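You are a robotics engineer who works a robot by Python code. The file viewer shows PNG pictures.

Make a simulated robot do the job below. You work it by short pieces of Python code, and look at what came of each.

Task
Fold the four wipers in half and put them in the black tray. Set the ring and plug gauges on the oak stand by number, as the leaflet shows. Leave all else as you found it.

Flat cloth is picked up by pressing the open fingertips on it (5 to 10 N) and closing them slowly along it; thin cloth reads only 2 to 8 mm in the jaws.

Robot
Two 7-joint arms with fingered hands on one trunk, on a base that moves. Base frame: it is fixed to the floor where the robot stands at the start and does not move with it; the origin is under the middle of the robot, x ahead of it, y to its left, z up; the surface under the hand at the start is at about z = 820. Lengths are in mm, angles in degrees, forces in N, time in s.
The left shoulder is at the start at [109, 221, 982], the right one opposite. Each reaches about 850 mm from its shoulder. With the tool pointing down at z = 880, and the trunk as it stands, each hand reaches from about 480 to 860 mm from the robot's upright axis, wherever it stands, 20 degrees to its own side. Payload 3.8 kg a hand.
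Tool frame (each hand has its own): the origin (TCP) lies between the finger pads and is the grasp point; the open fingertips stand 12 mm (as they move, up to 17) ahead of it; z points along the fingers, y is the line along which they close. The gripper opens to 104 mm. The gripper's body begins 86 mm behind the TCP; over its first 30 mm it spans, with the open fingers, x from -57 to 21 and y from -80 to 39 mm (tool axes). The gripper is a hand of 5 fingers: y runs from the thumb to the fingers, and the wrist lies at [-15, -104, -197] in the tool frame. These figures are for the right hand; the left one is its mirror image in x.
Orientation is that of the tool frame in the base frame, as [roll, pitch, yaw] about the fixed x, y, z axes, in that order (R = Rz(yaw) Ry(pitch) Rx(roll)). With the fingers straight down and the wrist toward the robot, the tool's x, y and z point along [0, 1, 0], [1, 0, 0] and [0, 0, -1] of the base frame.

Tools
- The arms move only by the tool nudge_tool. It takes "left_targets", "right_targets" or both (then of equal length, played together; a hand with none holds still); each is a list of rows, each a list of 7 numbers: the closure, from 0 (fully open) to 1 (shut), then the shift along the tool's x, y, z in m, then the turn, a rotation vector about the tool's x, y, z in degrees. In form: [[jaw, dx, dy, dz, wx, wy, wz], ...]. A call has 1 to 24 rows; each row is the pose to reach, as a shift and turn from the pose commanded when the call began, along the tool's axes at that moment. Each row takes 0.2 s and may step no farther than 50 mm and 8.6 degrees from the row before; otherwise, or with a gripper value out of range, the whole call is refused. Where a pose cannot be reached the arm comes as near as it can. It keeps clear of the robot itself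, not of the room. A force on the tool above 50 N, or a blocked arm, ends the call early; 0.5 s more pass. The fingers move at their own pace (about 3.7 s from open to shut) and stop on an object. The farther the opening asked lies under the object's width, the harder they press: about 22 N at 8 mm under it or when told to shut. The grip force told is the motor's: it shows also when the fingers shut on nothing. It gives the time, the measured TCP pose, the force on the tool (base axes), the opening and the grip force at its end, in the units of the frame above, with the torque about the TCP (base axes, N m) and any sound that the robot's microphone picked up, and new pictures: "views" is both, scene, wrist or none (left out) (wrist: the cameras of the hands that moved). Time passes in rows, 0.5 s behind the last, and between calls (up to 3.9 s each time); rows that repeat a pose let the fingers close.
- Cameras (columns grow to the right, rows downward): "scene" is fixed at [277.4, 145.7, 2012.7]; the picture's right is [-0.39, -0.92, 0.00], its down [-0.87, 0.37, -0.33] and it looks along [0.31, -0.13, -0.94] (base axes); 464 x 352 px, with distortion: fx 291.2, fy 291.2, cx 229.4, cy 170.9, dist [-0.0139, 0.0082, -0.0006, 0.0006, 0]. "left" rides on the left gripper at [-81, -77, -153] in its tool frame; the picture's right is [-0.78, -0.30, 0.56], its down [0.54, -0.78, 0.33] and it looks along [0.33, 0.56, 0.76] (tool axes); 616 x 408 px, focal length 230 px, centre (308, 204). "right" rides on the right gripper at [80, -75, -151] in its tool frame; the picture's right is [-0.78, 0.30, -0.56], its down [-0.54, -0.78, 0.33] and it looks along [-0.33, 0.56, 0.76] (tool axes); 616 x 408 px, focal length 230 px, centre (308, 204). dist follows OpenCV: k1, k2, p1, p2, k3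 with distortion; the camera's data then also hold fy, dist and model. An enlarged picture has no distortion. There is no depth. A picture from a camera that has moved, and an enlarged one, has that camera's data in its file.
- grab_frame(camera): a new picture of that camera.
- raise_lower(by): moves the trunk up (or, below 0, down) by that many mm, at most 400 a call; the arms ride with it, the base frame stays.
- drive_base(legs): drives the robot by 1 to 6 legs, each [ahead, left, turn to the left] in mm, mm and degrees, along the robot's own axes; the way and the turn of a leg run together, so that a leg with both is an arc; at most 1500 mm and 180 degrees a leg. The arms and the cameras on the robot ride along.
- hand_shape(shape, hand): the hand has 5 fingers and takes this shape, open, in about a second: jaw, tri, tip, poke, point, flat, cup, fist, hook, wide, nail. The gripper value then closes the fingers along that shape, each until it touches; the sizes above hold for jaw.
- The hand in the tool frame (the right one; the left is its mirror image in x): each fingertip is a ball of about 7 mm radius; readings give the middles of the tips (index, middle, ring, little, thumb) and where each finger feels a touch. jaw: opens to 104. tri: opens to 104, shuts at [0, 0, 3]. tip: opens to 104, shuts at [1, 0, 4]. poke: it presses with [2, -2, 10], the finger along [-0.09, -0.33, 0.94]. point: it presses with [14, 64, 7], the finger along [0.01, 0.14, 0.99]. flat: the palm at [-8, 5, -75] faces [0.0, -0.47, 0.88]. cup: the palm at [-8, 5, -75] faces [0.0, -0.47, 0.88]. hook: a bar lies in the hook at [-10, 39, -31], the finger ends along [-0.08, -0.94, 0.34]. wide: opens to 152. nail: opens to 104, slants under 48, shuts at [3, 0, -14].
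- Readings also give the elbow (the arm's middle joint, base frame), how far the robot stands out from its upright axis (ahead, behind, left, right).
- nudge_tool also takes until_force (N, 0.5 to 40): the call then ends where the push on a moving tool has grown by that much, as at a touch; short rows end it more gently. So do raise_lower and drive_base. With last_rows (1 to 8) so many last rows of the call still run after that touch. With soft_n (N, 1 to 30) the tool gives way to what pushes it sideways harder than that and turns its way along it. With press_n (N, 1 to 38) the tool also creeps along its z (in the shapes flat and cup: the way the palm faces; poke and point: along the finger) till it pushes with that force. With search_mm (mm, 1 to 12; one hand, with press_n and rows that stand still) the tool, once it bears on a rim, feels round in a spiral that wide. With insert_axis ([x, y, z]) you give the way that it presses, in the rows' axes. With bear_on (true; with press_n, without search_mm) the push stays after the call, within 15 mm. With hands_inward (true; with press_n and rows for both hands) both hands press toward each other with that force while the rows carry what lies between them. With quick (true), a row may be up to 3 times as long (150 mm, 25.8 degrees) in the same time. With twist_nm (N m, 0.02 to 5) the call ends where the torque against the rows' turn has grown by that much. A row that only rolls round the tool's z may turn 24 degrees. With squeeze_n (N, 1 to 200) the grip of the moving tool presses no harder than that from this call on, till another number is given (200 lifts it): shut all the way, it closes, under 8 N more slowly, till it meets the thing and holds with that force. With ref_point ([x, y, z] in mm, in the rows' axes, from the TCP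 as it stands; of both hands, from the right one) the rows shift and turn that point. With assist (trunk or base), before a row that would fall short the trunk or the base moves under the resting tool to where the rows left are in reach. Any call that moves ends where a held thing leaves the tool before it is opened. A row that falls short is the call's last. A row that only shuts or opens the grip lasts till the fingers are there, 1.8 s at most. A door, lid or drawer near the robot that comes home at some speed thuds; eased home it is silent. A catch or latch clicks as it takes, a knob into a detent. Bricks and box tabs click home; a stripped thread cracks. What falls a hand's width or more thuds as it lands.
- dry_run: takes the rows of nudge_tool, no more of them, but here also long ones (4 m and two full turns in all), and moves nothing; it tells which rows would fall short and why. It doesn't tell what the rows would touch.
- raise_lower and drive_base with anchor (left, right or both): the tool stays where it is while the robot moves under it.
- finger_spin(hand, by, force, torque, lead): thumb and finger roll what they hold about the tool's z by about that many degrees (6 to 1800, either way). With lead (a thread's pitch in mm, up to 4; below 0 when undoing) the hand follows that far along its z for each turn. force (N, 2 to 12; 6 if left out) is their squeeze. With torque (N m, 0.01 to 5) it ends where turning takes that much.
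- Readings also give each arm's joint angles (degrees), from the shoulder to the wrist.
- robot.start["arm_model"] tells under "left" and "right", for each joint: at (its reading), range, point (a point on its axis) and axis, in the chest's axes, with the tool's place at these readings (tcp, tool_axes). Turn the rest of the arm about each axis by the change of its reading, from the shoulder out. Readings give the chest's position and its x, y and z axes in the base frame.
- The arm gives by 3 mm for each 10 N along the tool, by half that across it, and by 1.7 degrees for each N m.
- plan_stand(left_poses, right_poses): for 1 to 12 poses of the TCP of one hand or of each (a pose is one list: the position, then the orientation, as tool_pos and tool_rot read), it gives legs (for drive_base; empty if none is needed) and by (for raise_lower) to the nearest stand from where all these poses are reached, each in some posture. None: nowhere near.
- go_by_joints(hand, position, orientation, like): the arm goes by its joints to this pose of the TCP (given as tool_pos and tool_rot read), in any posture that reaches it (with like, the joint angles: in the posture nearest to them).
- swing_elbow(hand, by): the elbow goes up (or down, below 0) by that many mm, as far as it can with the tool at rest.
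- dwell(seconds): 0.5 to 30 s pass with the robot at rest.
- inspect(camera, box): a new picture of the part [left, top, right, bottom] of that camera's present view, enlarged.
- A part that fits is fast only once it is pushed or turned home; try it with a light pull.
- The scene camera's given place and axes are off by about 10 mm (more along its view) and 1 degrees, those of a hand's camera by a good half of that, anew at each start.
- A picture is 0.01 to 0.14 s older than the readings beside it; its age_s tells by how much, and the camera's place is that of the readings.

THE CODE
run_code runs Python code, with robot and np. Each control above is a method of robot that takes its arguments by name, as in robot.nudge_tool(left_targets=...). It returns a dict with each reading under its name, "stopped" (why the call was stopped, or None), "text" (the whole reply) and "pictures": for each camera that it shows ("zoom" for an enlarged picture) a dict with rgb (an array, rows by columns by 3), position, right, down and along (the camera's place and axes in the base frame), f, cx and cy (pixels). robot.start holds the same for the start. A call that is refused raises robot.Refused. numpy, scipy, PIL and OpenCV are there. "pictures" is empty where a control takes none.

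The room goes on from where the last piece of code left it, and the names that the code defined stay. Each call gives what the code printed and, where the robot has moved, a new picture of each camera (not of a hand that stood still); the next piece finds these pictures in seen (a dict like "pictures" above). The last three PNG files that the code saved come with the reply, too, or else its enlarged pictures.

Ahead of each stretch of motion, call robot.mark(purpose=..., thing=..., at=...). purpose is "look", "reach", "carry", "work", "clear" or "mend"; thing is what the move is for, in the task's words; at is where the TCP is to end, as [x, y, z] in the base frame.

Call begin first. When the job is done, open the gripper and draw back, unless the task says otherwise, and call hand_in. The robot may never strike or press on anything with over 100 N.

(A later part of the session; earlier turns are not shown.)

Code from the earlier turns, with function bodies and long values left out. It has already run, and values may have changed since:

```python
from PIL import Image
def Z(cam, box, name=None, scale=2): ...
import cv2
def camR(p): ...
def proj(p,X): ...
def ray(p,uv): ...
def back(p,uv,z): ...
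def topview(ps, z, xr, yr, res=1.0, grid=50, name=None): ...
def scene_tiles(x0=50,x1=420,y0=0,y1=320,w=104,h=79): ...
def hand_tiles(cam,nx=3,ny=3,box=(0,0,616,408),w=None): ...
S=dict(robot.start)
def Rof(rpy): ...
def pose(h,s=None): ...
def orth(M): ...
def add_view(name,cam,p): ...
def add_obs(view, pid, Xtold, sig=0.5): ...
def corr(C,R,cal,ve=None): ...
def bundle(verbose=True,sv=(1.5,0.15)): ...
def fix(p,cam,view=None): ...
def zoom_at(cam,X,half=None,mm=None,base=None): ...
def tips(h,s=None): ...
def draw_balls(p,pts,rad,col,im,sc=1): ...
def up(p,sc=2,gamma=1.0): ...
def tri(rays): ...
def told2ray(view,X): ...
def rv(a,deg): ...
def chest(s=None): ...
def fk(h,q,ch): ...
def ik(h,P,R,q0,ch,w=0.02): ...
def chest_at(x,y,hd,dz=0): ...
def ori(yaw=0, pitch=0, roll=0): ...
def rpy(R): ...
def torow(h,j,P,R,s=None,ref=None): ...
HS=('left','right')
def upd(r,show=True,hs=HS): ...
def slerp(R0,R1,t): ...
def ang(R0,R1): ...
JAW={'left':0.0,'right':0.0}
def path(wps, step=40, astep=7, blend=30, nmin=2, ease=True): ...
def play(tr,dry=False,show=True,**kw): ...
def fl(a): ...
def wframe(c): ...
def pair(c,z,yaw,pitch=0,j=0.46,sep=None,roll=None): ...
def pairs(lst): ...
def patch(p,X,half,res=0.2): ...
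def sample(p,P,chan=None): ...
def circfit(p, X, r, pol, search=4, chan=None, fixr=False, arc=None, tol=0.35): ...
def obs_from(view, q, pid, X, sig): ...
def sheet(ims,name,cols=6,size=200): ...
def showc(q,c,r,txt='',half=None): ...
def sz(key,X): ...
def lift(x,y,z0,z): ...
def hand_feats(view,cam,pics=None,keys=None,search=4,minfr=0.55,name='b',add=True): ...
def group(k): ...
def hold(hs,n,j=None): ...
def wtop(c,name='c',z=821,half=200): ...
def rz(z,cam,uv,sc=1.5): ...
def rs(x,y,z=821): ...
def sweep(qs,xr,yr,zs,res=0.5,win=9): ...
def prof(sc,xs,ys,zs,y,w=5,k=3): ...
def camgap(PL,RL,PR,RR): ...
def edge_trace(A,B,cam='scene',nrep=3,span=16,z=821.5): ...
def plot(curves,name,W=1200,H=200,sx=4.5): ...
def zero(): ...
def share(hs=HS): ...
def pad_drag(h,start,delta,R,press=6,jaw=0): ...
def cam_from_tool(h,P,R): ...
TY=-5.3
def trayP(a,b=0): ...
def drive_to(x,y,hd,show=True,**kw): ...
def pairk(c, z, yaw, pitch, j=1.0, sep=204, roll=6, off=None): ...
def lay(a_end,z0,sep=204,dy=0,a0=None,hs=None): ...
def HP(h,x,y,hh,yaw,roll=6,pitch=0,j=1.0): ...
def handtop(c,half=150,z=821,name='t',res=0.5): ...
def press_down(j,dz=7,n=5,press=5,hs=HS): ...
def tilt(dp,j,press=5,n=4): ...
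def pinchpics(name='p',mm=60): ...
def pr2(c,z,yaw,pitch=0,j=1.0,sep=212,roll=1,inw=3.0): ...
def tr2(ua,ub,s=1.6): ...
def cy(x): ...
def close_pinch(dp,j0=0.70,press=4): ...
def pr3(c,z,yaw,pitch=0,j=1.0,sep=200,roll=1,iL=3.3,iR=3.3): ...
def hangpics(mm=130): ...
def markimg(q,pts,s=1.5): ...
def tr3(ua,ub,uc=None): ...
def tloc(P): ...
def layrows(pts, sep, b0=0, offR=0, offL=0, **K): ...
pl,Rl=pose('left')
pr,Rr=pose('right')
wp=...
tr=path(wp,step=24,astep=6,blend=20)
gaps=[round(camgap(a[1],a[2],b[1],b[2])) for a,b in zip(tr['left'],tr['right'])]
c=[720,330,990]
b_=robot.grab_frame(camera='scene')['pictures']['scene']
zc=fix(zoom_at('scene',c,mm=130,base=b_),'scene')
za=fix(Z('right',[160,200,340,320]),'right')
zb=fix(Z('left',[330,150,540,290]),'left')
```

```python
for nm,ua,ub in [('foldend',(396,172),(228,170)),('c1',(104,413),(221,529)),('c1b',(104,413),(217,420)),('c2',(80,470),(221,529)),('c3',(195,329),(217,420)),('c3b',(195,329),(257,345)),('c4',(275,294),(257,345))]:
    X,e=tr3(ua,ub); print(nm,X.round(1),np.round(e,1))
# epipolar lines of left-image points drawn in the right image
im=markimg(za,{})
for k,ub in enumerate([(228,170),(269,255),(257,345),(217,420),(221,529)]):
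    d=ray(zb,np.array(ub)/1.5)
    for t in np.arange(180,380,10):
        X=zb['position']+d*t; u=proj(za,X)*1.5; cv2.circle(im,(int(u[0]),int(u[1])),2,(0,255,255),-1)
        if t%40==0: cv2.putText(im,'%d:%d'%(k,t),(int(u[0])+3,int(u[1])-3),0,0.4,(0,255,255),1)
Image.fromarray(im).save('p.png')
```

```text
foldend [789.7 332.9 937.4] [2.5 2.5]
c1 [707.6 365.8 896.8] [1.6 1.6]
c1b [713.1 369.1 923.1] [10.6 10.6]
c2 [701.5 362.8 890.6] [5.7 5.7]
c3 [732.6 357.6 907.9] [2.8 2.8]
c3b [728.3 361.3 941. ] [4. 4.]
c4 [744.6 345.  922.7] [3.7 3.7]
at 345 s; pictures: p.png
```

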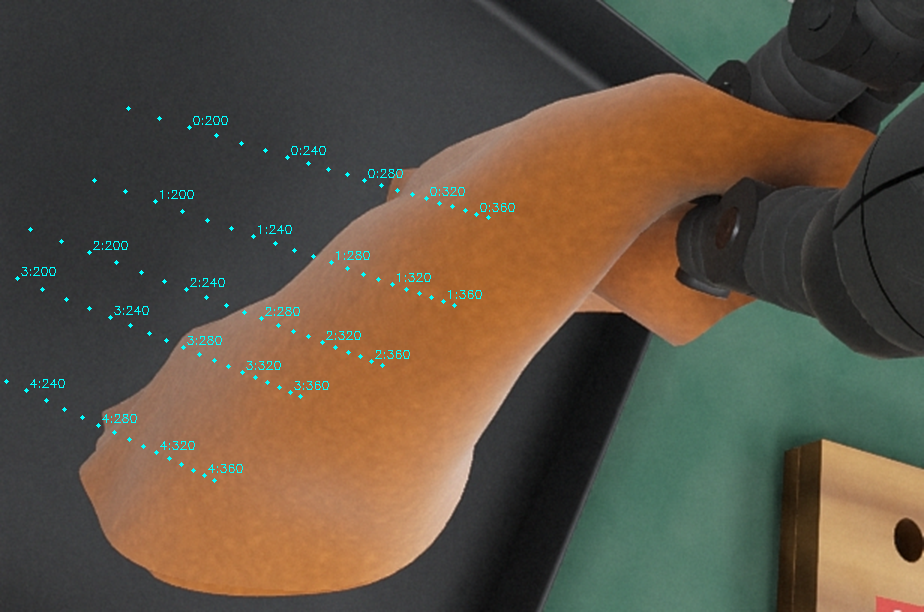

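```python
pl,Rl=pose('left'); pr,Rr=pose('right')
PRn=np.array([645,300,1114.]); RRn=rv([0,0,1],72)@Rr
wp={'left':[(0.45,np.array([655,470,985.]),ori(0,0,-56)@rv([1,0,0],12))],'right':[(1.0,PRn,RRn)]}
tr=path(wp,step=22,astep=7)
print(len(tr['left']),[round(camgap(a[1],a[2],b[1],b[2])) for a,b in zip(tr['left'],tr['right'])])
play(tr,dry=True)
print(ik('right',PRn,RRn,np.array(S['right_joint angles']),chest()))
print(ik('left',np.array([645,360,955.]),ori(0,0,-62)@rv([1,0,0],20),np.array(S['left_joint angles']),chest()))
```

```text
13 [146, 157, 173, 190, 208, 227, 245, 263, 281, 298, 314, 326, 331]
['every row is in reach']
(array([123.4,  11.5, -42.2,  49.2,  90.3, -97. , -27.5]), np.float64(0.005790240873771706), np.float64(0.004251379672346576))
(array([ 88.5,  39.3, -47.3,  86.3, 104.5, -62.2,  45.7]), np.float64(0.001264551176079987), np.float64(0.0007211432418031621))
at 345 s; pictures: scene
```

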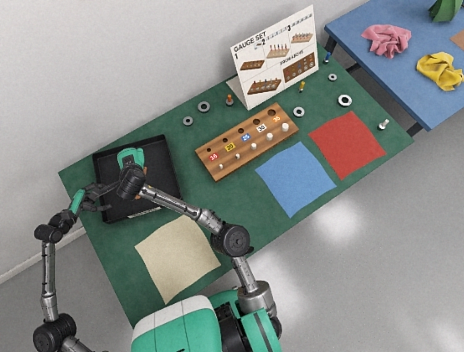

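```python
r=play(tr)
c=[640,340,960]
za=fix(zoom_at('right',c,mm=100),'right'); zb=fix(zoom_at('left',c,mm=120),'left')
Image.fromarray(np.vstack([markimg(za,{}),markimg(zb,{})])).save('p.png')
b_=robot.grab_frame(camera='scene')['pictures']['scene']; zc=fix(zoom_at('scene',c,mm=100,base=b_),'scene'); Image.fromarray(markimg(zc,{},2)).save('s.png')
```

```text
t 348.4 stopped: None base [17.9, 329.8, -0.3] chest z 996.3
  left [654.7, 470.5, 984.7] [-168.2, 55.6, 90.0] F [0.1, -0.3, -0.7] w 55.9 g 0.1 q [93, 52, -45, 87, 106, -67, 43]
  right [644.9, 300.2, 1114.2] [171.5, -0.1, 162.0] F [0.4, 0.5, 0.0] w 0.0 g 22.0 q [126, 14, -49, 49, 97, -94, -28]
   left joints allow a turn about the tool's z of [100.0, -90.0]
   right joints allow a turn about the tool's z of [130.0, -20.0]
at 350 s; pictures: scene, right, left, p.png, s.png
```

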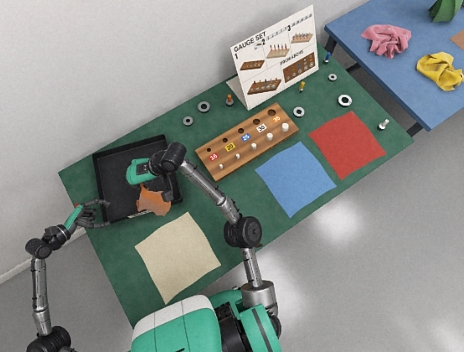

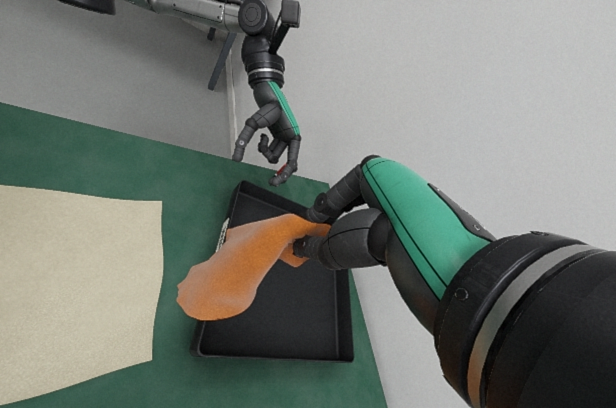

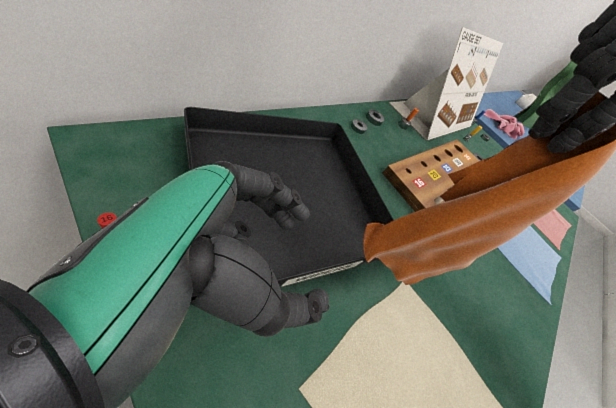

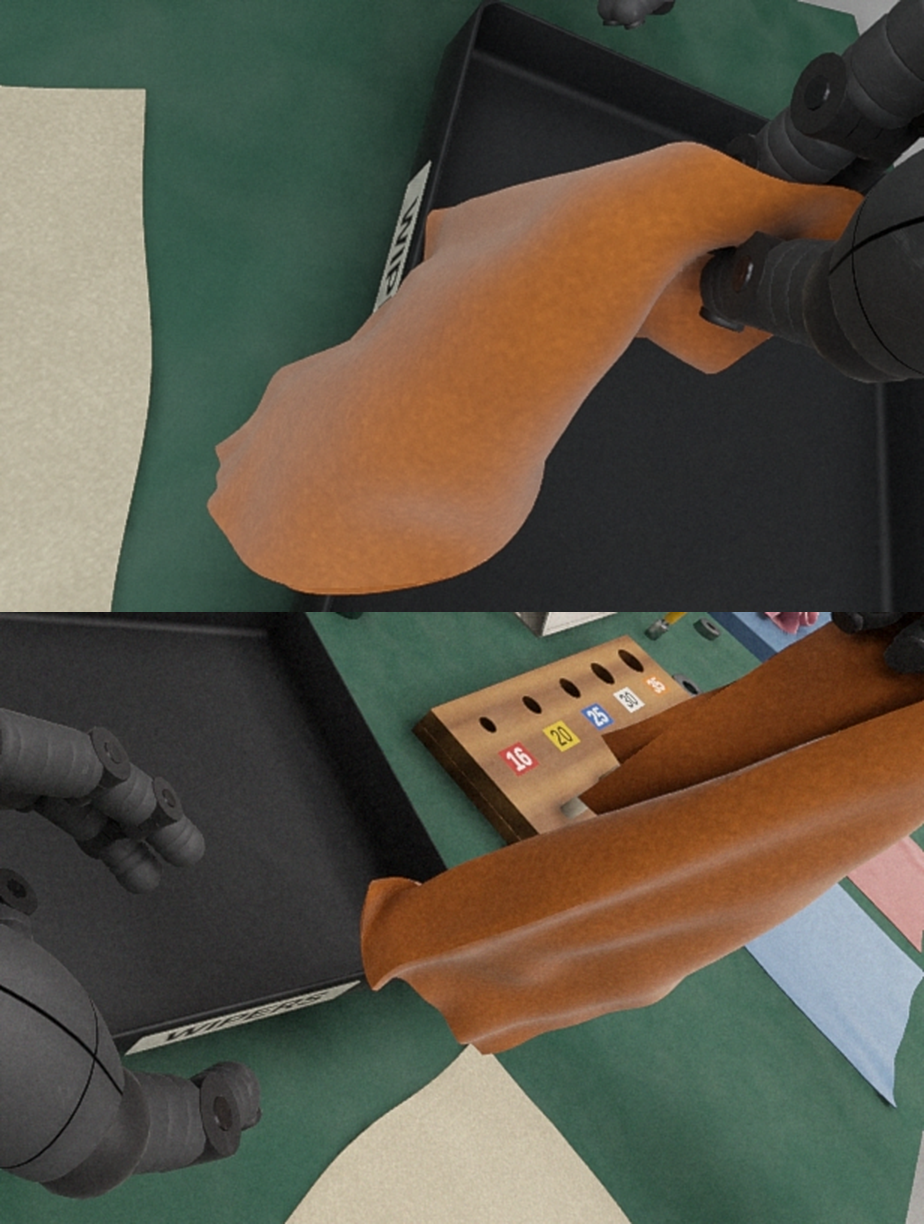

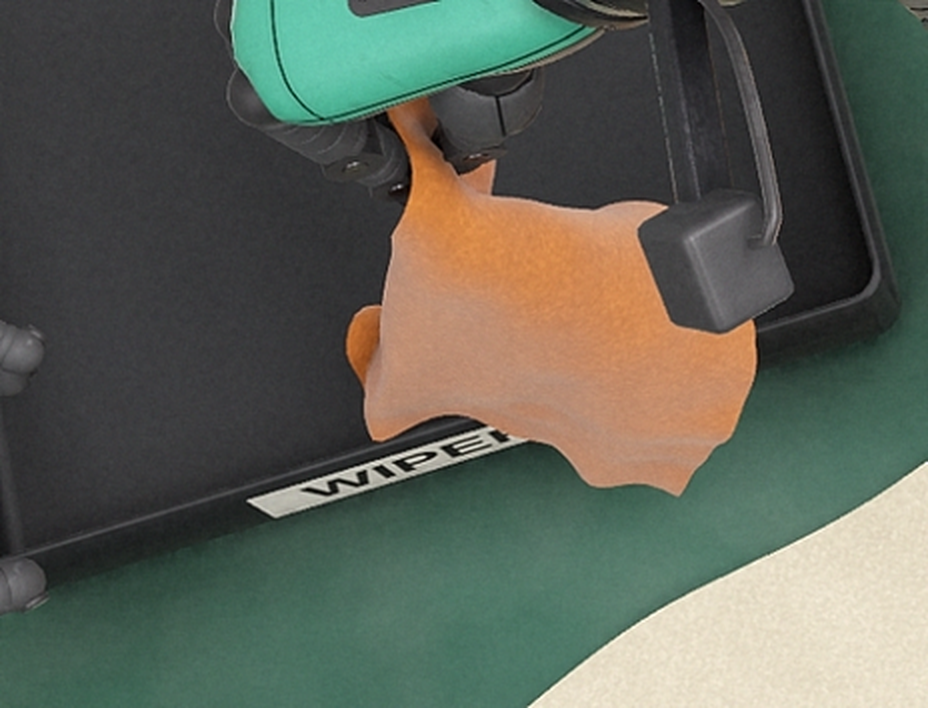

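```python
def trs(views):
    return tri([(q['position'],ray(q,np.array(u)/s)) for q,u,s in views])
for nm,v in [('near',[(zb,(375,378),1.5),(zc,(375,440),2),(za,(430,211),1.5)]),('far',[(zb,(372,268),1.5),(zc,(362,308),2)]),('mid',[(zb,(361,322),1.5),(zc,(346,350),2)]),
             ('corner',[(zb,(483,442),1.5),(zc,(680,495),2),(za,(216,447),1.5)]),('bump',[(zb,(455,415),1.5),(zc,(585,483),2),(za,(278,372),1.5)]),('farR',[(zb,(420,272),1.5),(zc,(383,305),2)])]:
    X,e=trs(v); print(nm,X.round(1),np.round(e,1))
z1=fix(Z('left',[340,190,460,300]),'left'); Image.fromarray(markimg(z1,{})).save('p.png')
```

```text
near [630.6 379.1 940.2] [1.1 1.7 1.2]
far [667.8 366.1 954.4] [1. 1.]
mid [655.  376.6 947.1] [5.1 5.1]
corner [588.6 302.  896.5] [0.2 1.6 1.5]
bump [601.4 325.2 911.1] [3.4 0.6 2.9]
farR [659.3 357.2 967.3] [3. 3.]
at 350 s; pictures: p.png
```

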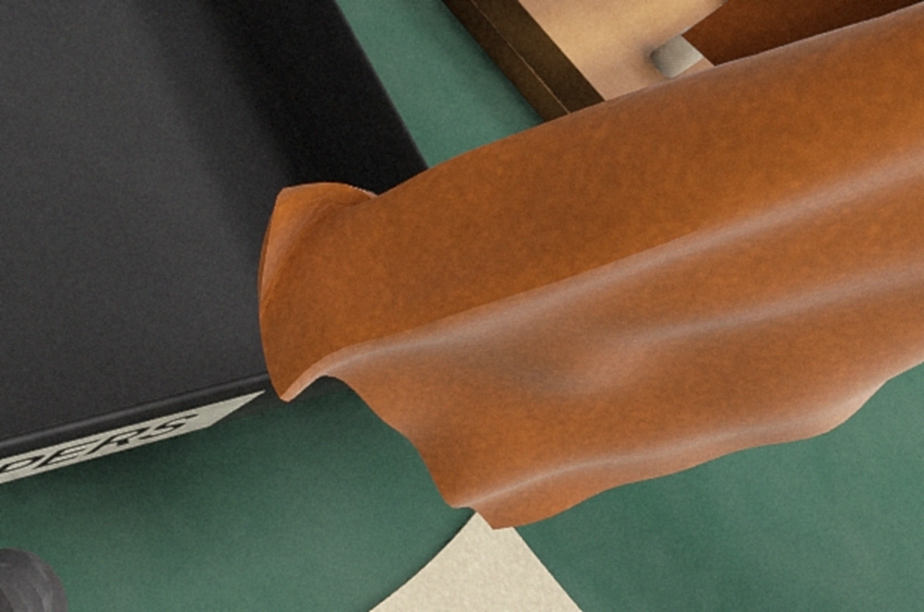

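```python
n_=np.array([0.987,-0.156,-0.036]); z_=-np.array([0.157,0.897,0.409]); z_/=np.linalg.norm(z_); n_-=z_*(n_@z_); n_/=np.linalg.norm(n_)
Rg=np.column_stack([np.cross(n_,z_),n_,z_]); G=np.array([646,349.3,963.])
robot.mark(purpose='mend',thing='orange wiper',at=[round(a) for a in G])
tr=path({'left':[(0.35,G-z_*65,Rg),(0.35,G-z_*3,Rg)]},step=22,astep=6,blend=18)
tr['left']=[(0.35,P,R) for j,P,R in tr['left']]
print(len(tr['left']),[round(camgap(b[1],b[2],*pose('right'))) for b in tr['left']])
play(tr,dry=True)
r=play(tr)
p,R=pose('left'); b_=robot.grab_frame(camera='scene')['pictures']['scene']
za=fix(zoom_at('right',p,mm=60),'right'); zb=fix(zoom_at('left',p,mm=65),'left'); zc=fix(zoom_at('scene',p,mm=55,base=b_),'scene')
pts={'G':p+R[:,2]*3}
Image.fromarray(np.vstack([markimg(za,pts),markimg(zb,pts)])).save('p.png'); Image.fromarray(markimg(zc,pts,2)).save('s.png')
```

```text
8 [327, 320, 311, 303, 288, 275, 266, 262]
['every row is in reach']
t 352.1 stopped: None base [17.9, 329.8, -0.3] chest z 996.8
  left [645.7, 351.3, 964.2] [-174.1, 65.9, 86.2] F [0.4, 0.4, -0.6] w 68.3 g 0.0 q [86, 45, -50, 98, 96, -47, 56]
   left joints allow a turn about the tool's z of [120.0, -120.0]
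at 352 s; pictures: scene, left, p.png, s.png
```

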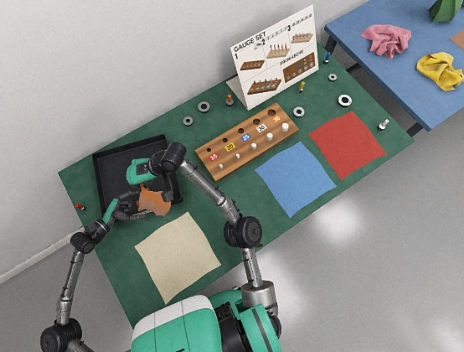

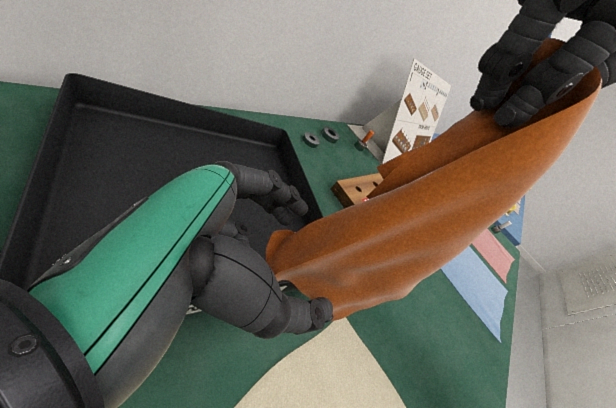

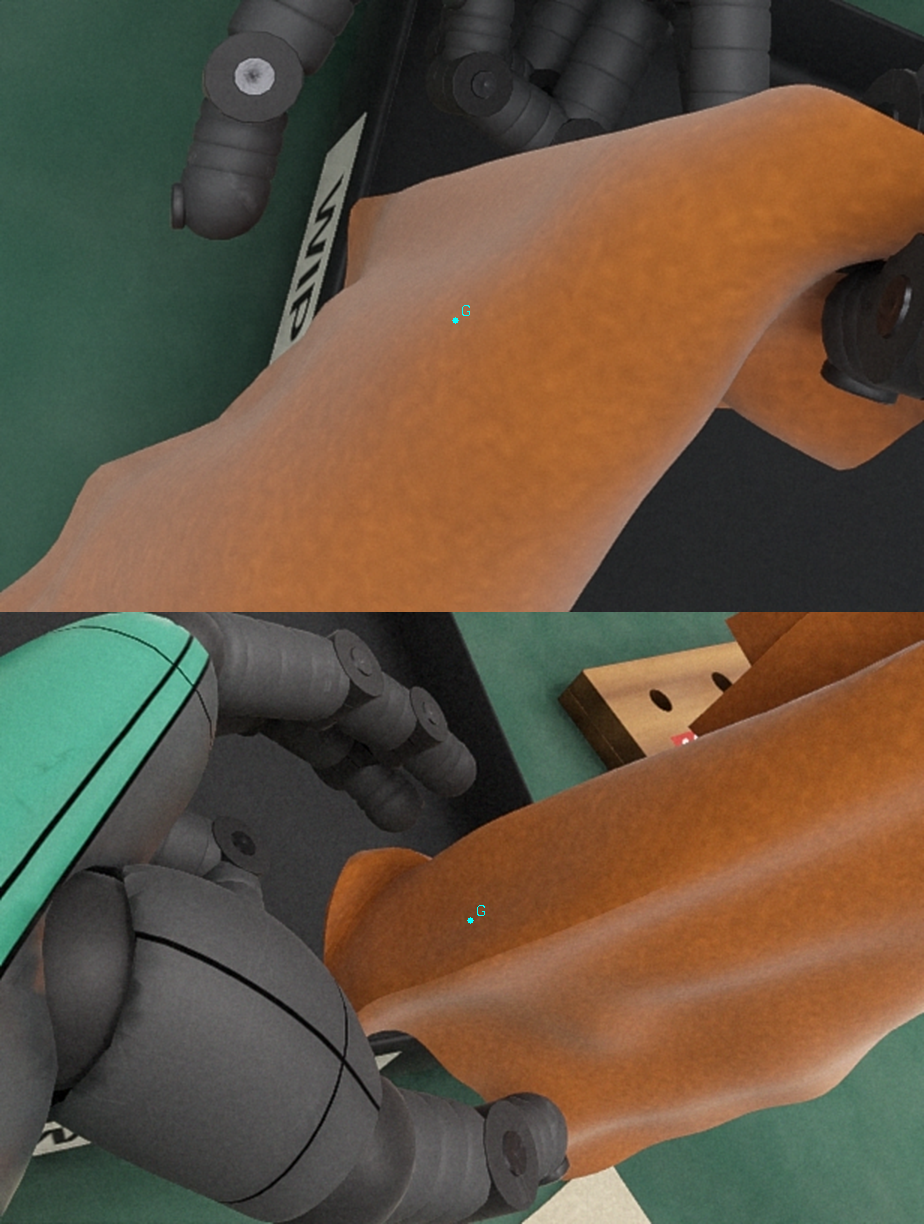

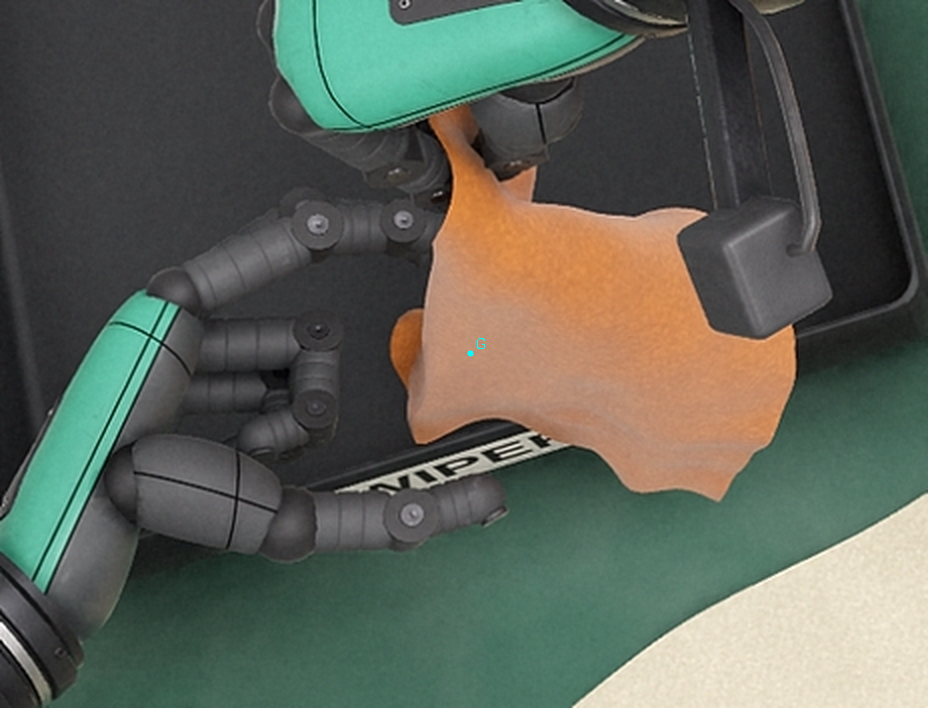

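```python
rows=[[0.4,0,0,0.002,0,0,0],[0.45,0,0,0.004,0,0,0],[1.0,0,0,0.004,0,0,0]]+[[1.0,0,0,0.004,0,0,0]]*8
r=upd(robot.nudge_tool(left_targets=rows),True,['left']); JAW['left']=1.0; print(S['left_fingertips'])
p,R=pose('left'); b_=robot.grab_frame(camera='scene')['pictures']['scene']
za=fix(zoom_at('right',p,mm=70),'right'); zb=fix(zoom_at('left',p,mm=75),'left'); zc=fix(zoom_at('scene',p,mm=55,base=b_),'scene')
Image.fromarray(np.vstack([markimg(za,{}),markimg(zb,{})])).save('p.png'); Image.fromarray(markimg(zc,{},2)).save('s.png')
```

```text
t 357.1 stopped: None base [17.9, 329.8, -0.3] chest z 996.8
  left [645.3, 348.0, 962.7] [-174.1, 65.9, 86.2] F [0.5, -0.1, -0.6] w 0.0 g 21.8 q [86, 45, -50, 98, 96, -47, 56]
   left_mean force [0.46, -0.06, -0.49]
   right_mean force [0.12, 0.56, -0.11]
   left joints allow a turn about the tool's z of [120.0, -120.0]
[[-9.7, 2.1, 3.5], [9.5, 3.5, 4.9], [25.1, -4.2, -65.9], [36.3, -4.7, -71.3], [1.3, -8.0, 4.4]]
at 357 s; pictures: scene, left, p.png, s.png
```

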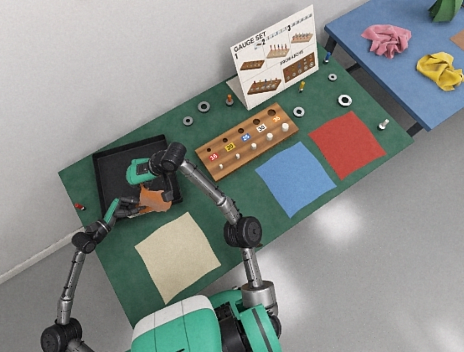

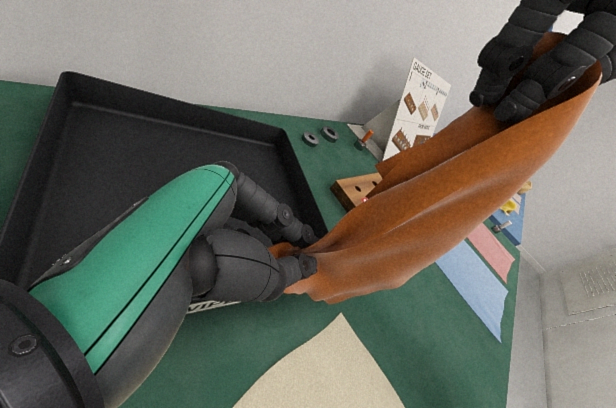

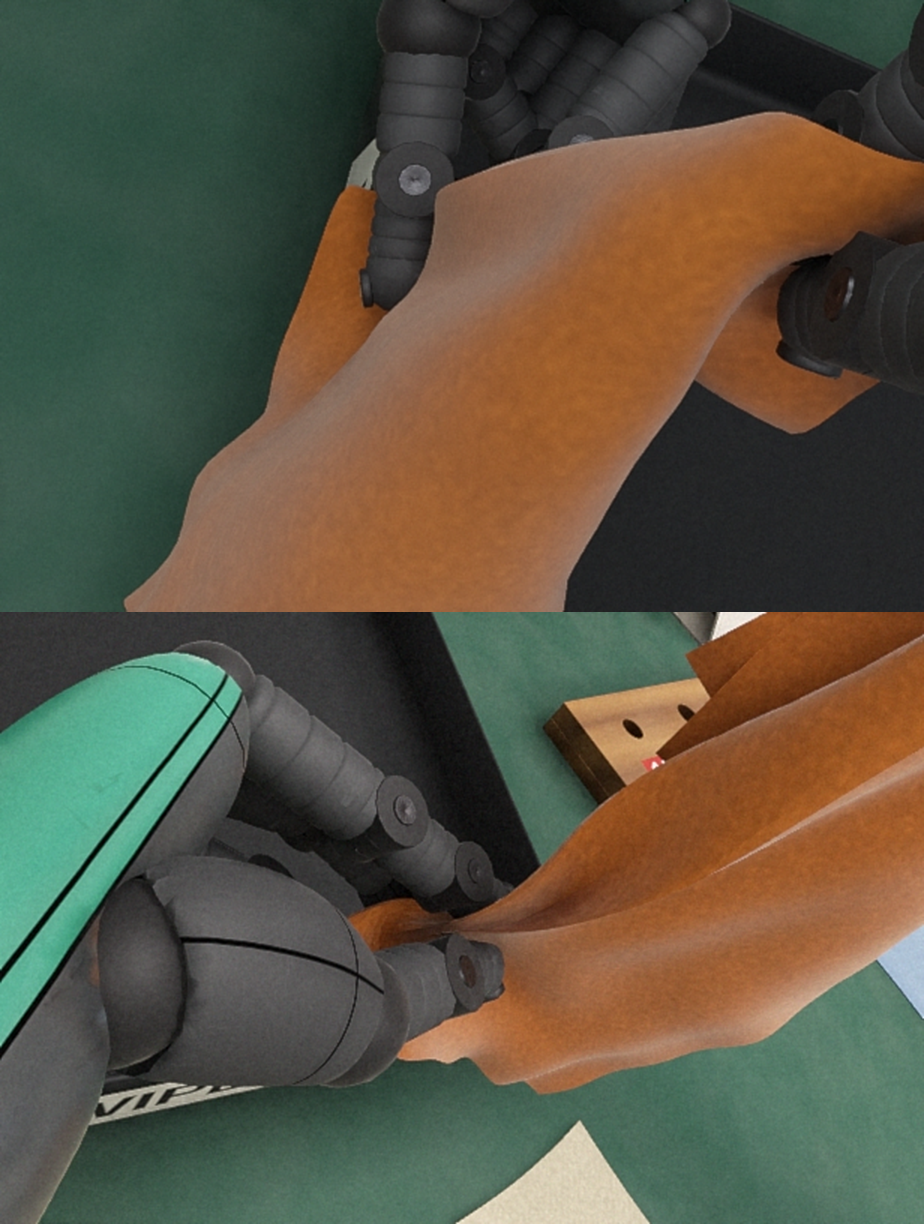

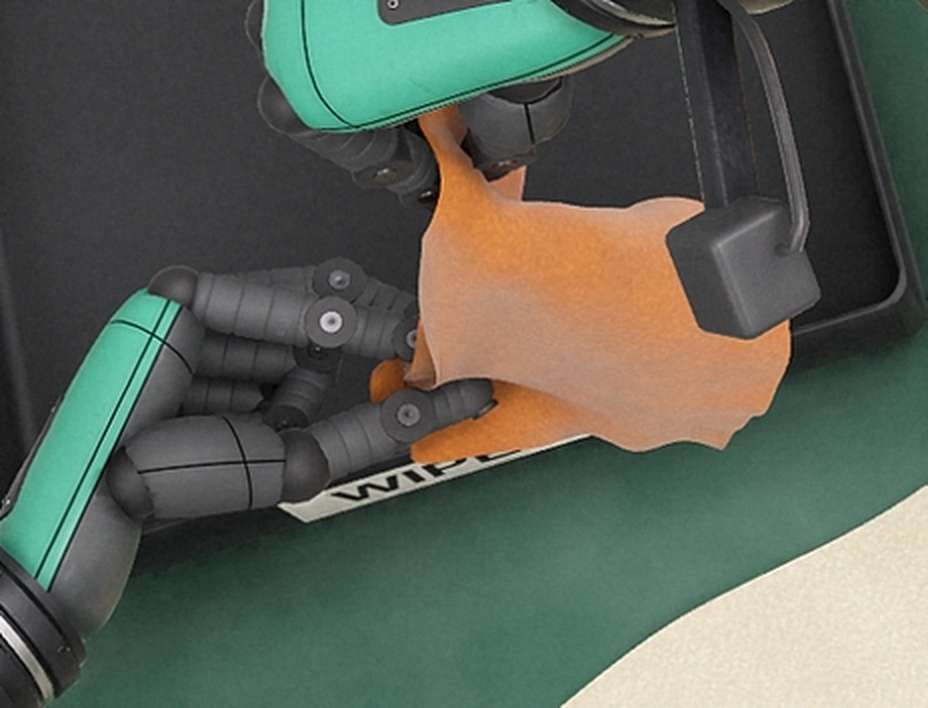

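```python
pl,Rl=pose('left'); pr,Rr=pose('right')
K=dict(sep=190,roll=4,iL=5,iR=5)
E=pr3(trayP(-40,3),990,TY,28,**K); EL,ER=E['left'][1],E['right'][1]
robot.mark(purpose='carry',thing='orange wiper',at=[round(a) for a in ER])
d0=(pr-pl); d1=ER-EL; c0=(pl+pr)/2; c1=(EL+ER)/2; L0=np.linalg.norm(d0)
wp={'left':[],'right':[]}
for t in np.linspace(0,1,7)[1:]:
    d=(1-t)*d0/L0+t*d1/np.linalg.norm(d1); d=d/np.linalg.norm(d)*(L0+(190-L0)*t); c=(1-t)*c0+t*c1+[0,0,10*np.sin(np.pi*t)]
    wp['left'].append((1.0,c-d/2,slerp(Rl,E['left'][2],t))); wp['right'].append((1.0,c+d/2,slerp(Rr,E['right'][2],t)))
tr=path(wp,step=24,astep=6.5,blend=5)
gaps=[round(camgap(a[1],a[2],b[1],b[2])) for a,b in zip(tr['left'],tr['right'])]
print(len(tr['left']),gaps,[round(np.linalg.norm(a[1]-b[1])) for a,b in zip(tr['left'],tr['right'])])
play(tr,dry=True)
```

```text
14 [255, 245, 232, 217, 203, 186, 169, 149, 129, 106, 83, 59, 42, 34] [159, 161, 164, 166, 169, 171, 174, 176, 179, 181, 184, 186, 189, 190]
['every row is in reach']
at 357 s; pictures: scene
```

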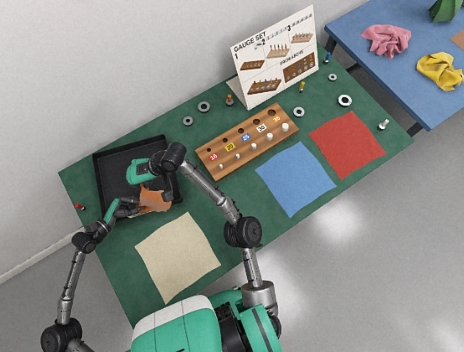

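```python
r=play(tr); print(S['right_fingertips'],S['left_fingertips'])
za,zb=hangpics(mm=120)
```

```text
t 360.5 stopped: None base [17.9, 329.7, -0.3] chest z 996.6
  left [777.5, 466.2, 990.8] [151.9, 3.3, 77.7] F [0.9, -0.1, -0.4] w 0.0 g 21.7 q [108, 40, -64, 86, 53, -57, 38]
  right [759.9, 277.5, 990.6] [151.7, -3.3, 91.8] F [0.3, 0.8, 0.4] w 0.0 g 22.2 q [109, 26, -66, 87, 35, -72, 57]
   left joints allow a turn about the tool's z of [80.0, -110.0]
   right joints allow a turn about the tool's z of [90.0, -100.0]
[[9.6, 2.1, 4.0], [-7.3, 5.2, 4.4], [-25.8, -4.2, -66.1], [-37.8, -5.6, -70.3], [-1.4, -7.7, 4.2]] [[-9.7, 2.1, 3.5], [9.5, 3.5, 4.9], [25.1, -4.2, -65.9], [36.3, -4.7, -71.3], [1.3, -8.0, 4.4]]
at 361 s; pictures: scene, right, left, p.png, s.png
```

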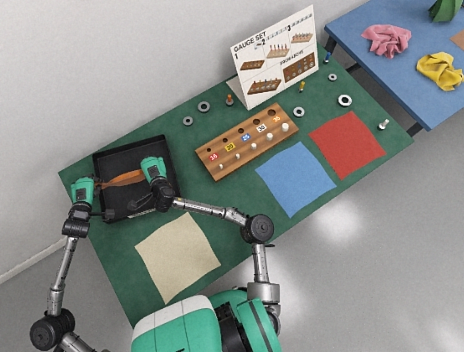

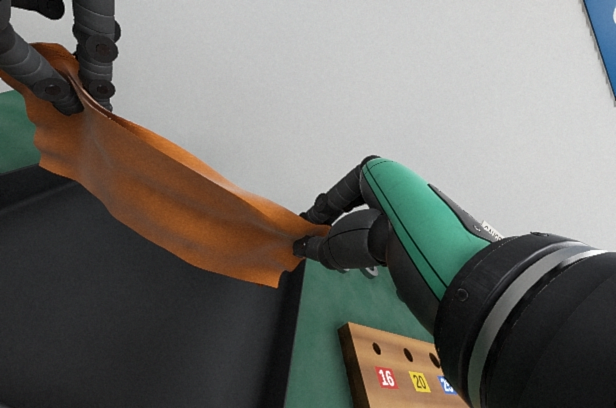

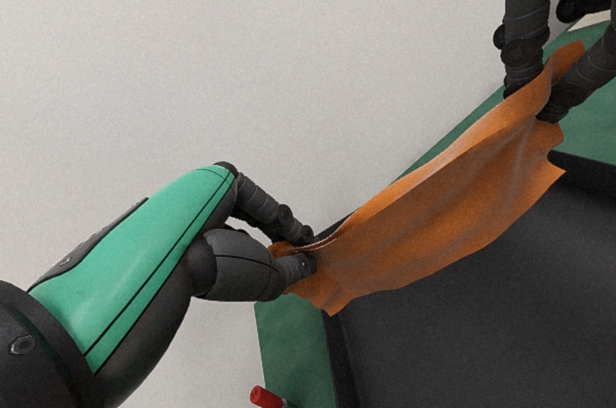

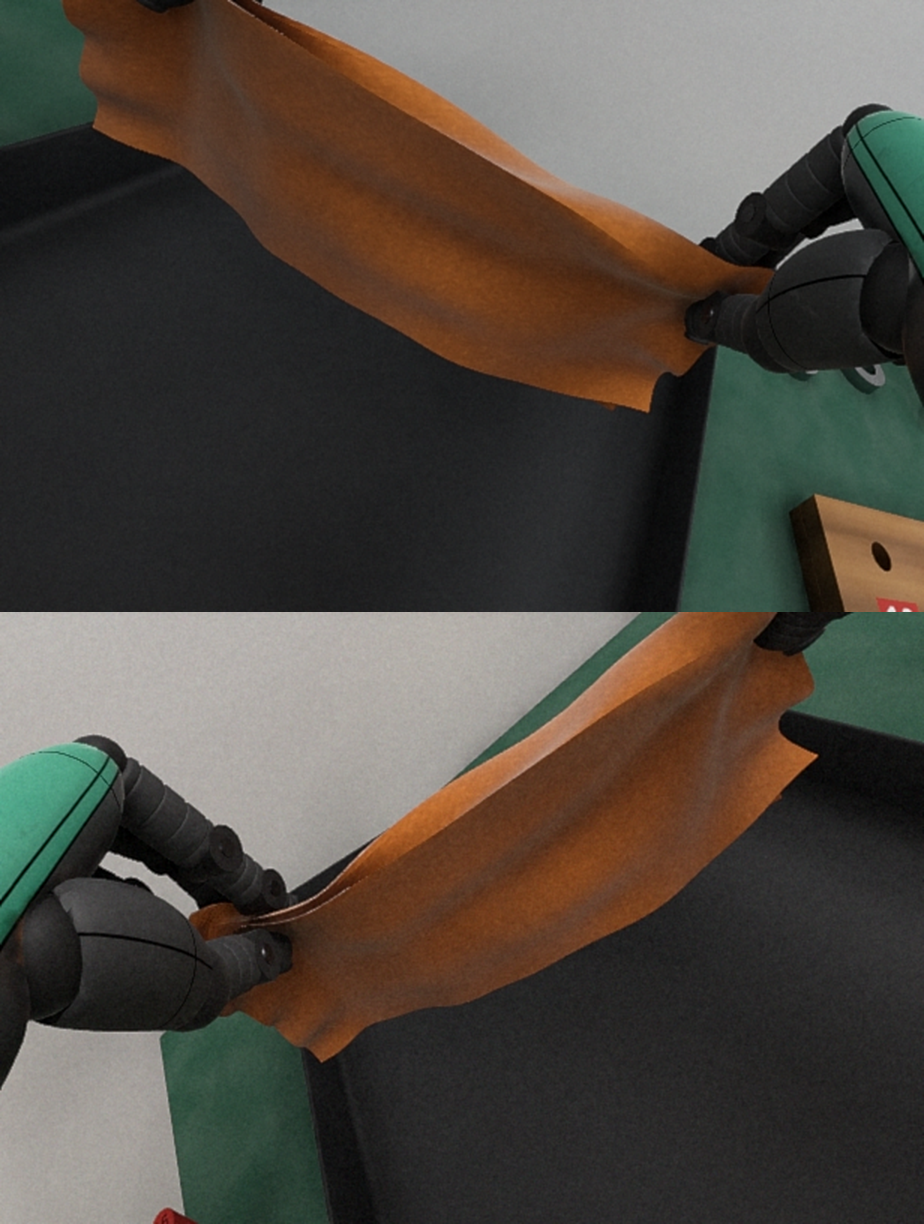

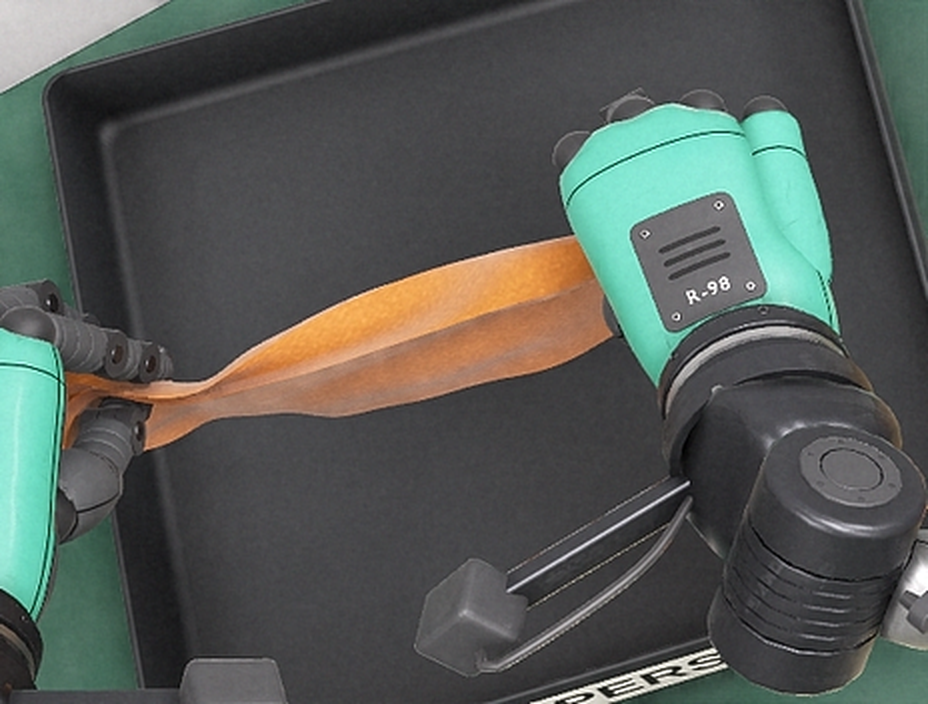

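```python
for nm,ua,ub in [('nl',(93,126),(322,450)),('nr',(649,412),(817,143)),('fr',(612,408),(780,187)),('m1',(265,246),(465,392)),('m2',(462,366),(660,297))]:
    X,e=tr3(ua,ub); print(nm,X.round(1),tloc(X).round(),np.round(e,1))
for h in HS: print(tloc(pose(h)[0]).round())
```

```text
nl [782.6 494.2 907.8] [-37. 126.] [2.1 2.1]
nr [779.3 256.9 903.4] [ -19. -110.] [2.7 2.7]
fr [782.7 271.  890. ] [-17. -96.] [3.3 3.3]
m1 [769.6 426.  905.6] [-44.  57.] [2.1 2.1]
m2 [764.3 342.4 897.4] [-41. -27.] [2.2 2.2]
[-40.  98.]
[-40. -92.]
at 361 s; pictures: none, as the robot has not moved
```

```python
K=dict(roll=4,iL=5,iR=5)
wpA=layrows([(40,965,36,0),(104,934,42,0)],191,b0=0,**K)
wpB=layrows([(88,919,42,0),(52,902,38,0),(24,876,31,0),(12,850,25,0)],191,b0=0,**K)
wp={h:wpA[h]+wpB[h] for h in HS}
tr=path(wp,step=18,astep=5,blend=8)
robot.mark(purpose='carry',thing='orange wiper',at=[round(a) for a in tr['right'][-1][1]])
print(len(tr['left']),min(round(camgap(a[1],a[2],b[1],b[2])) for a,b in zip(tr['left'],tr['right'])))
print([(int(tloc(P)[0]),int(P[2])) for j,P,R in tr['left']])
play(tr,dry=True)
```

```text
18 34
[(-33, 988), (-21, 984), (-4, 979), (11, 974), (28, 968), (44, 962), (60, 955), (76, 947), (92, 939), (99, 930), (87, 919), (72, 911), (56, 903), (42, 893), (29, 881), (20, 867), (14, 855), (12, 850)]
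['every row is in reach']
at 361 s; pictures: scene
```

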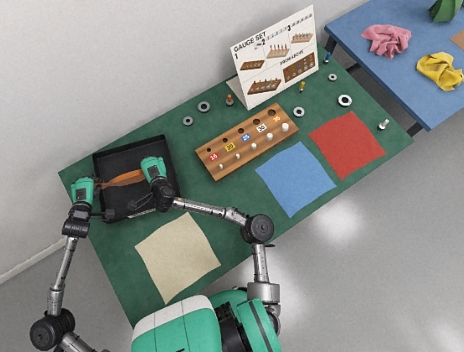

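```python
r=play(tr)
b_=robot.grab_frame(camera='scene')['pictures']['scene']; _=wtop((808,365),'c',half=190,z=826)
```

```text
t 364.9 stopped: None base [17.9, 329.8, -0.3] chest z 996.5
  left [828.5, 458.8, 850.5] [154.7, 3.8, 78.2] F [0.5, -0.3, 0.2] w 0.0 g 21.7 q [97, 34, -68, 73, 45, -44, 37]
  right [809.9, 269.4, 849.6] [155.2, -4.0, 91.3] F [0.4, 0.6, 1.4] w 0.0 g 21.9 q [99, 23, -72, 75, 28, -58, 60]
   left joints allow a turn about the tool's z of [60.0, -90.0]
   right joints allow a turn about the tool's z of [70.0, -80.0]
at 365 s; pictures: scene, right, left, c.png
```

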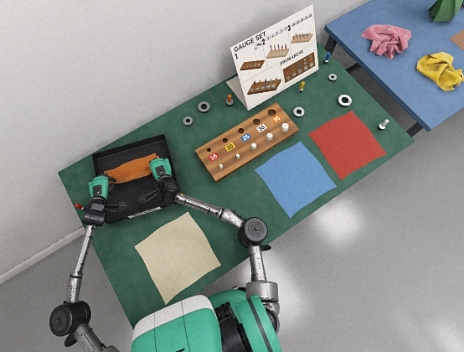

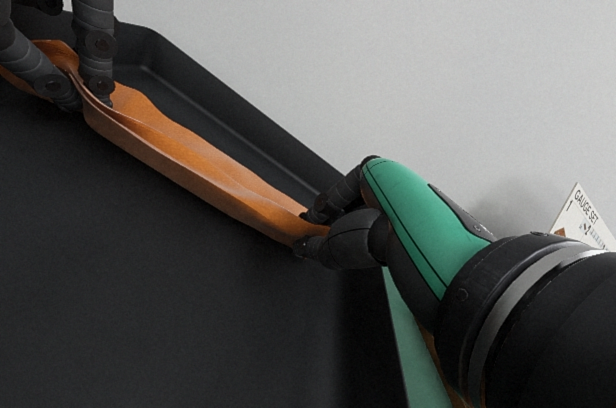

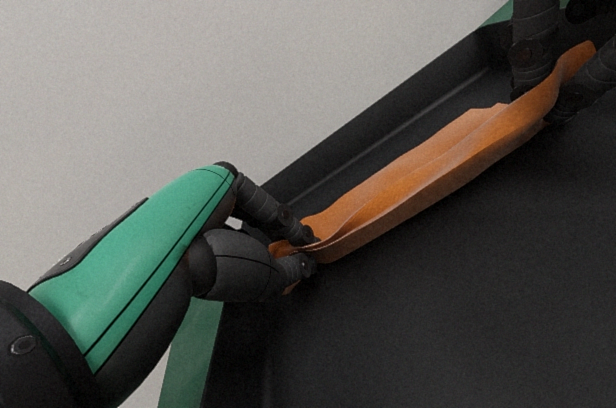

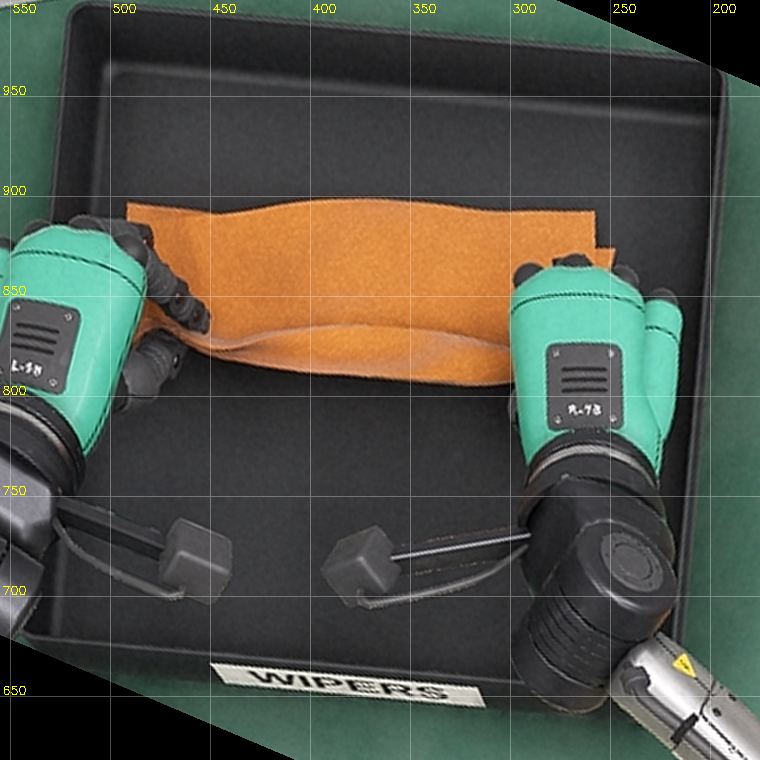

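```python
robot.mark(purpose='clear',thing='orange wiper',at=[797,271,851])
wp=layrows([(0,846,30,0)],193,b0=0,**K); tr=path(wp,step=8,astep=3)
E=layrows([(-2,851,30,0)],193,b0=0,**K)
for h in HS:
    j,P,R=E[h][0]; P0=tr[h][-1][1]
    tr[h]+=[(0.58,P0+(P-P0)*min(1,(i+1)/5),R) for i in range(8)]
r=play(tr)
b_=robot.grab_frame(camera='scene')['pictures']['scene']; _=wtop((808,365),'c',half=190,z=826)
```

```text
t 367.6 stopped: None base [17.9, 329.7, -0.3] chest z 996.5
  left [815.4, 461.3, 850.7] [150.2, 3.6, 77.7] F [0.7, 0.2, -0.3] w 44.0 g 0.1 q [93, 38, -67, 81, 38, -41, 44]
  right [797.2, 269.3, 851.9] [150.0, -3.3, 91.8] F [1.2, 0.1, 2.9] w 45.1 g 0.0 q [96, 27, -72, 83, 20, -58, 66]
   left_mean force [0.59, 0.12, -0.34]
   right_mean force [1.1, 0.27, 2.71]
   right_touch [None, None, None, None, [3.3, -34.7, 12.4]]
   left joints allow a turn about the tool's z of [20.0, -110.0]
   right joints allow a turn about the tool's z of [90.0, -40.0]
at 368 s; pictures: scene, right, left, c.png
```

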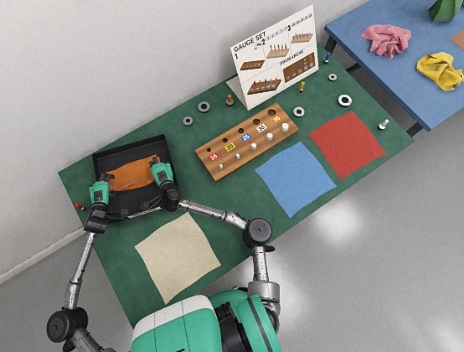

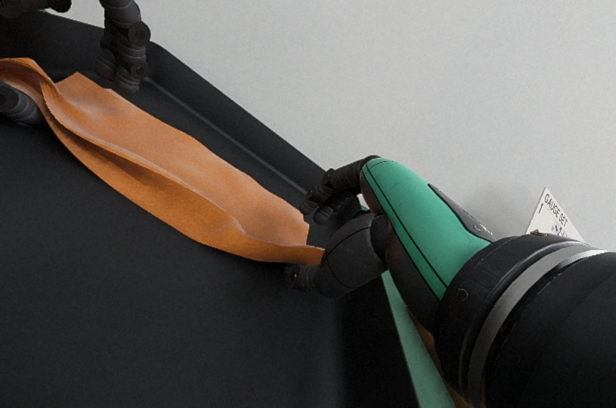

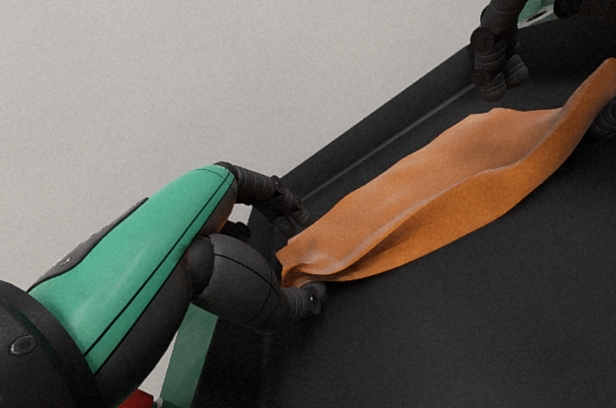

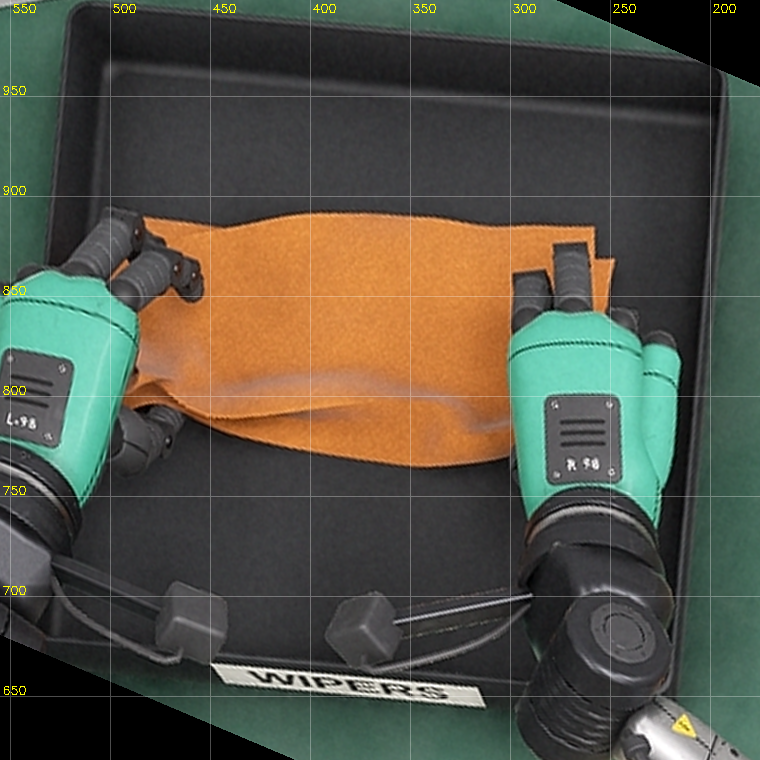

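```python
JAW['left']=JAW['right']=0.58
def layrowsj(pts,j,sep,**K):
    w=layrows(pts,sep,**K); return {h:[(j,P,R) for _,P,R in w[h]] for h in HS}
wp=layrowsj([(-36,855,26,0),(-62,885,18,0),(-130,950,5,0)],0.58,196,**K)
tr=path(wp,step=22,astep=5,blend=12)
robot.mark(purpose='clear',thing='orange wiper',at=[round(a) for a in tr['right'][-1][1]])
r=play(tr)
b_=robot.grab_frame(camera='scene')['pictures']['scene']; _=wtop((808,365),'c',half=190,z=828)
za=fix(zoom_at('right',[830,365,828],mm=120),'right'); zb=fix(zoom_at('left',[830,365,828],mm=120),'left')
Image.fromarray(np.vstack([markimg(za,{}),markimg(zb,{})])).save('p.png')
```

```text
t 370.1 stopped: None base [17.9, 329.7, -0.3] chest z 997.0
  left [686.9, 474.0, 949.8] [174.7, 3.7, 79.4] F [0.7, -0.1, -0.5] w 44.0 g 0.0 q [109, 43, -63, 92, 67, -80, 37]
  right [669.3, 279.4, 949.4] [175.0, -4.2, 90.1] F [0.3, 0.5, 0.4] w 44.6 g 0.0 q [109, 27, -63, 92, 54, -92, 57]
   left joints allow a turn about the tool's z of [100.0, -120.0]
   right joints allow a turn about the tool's z of [100.0, -120.0]
at 370 s; pictures: scene, right, left, c.png, p.png
```

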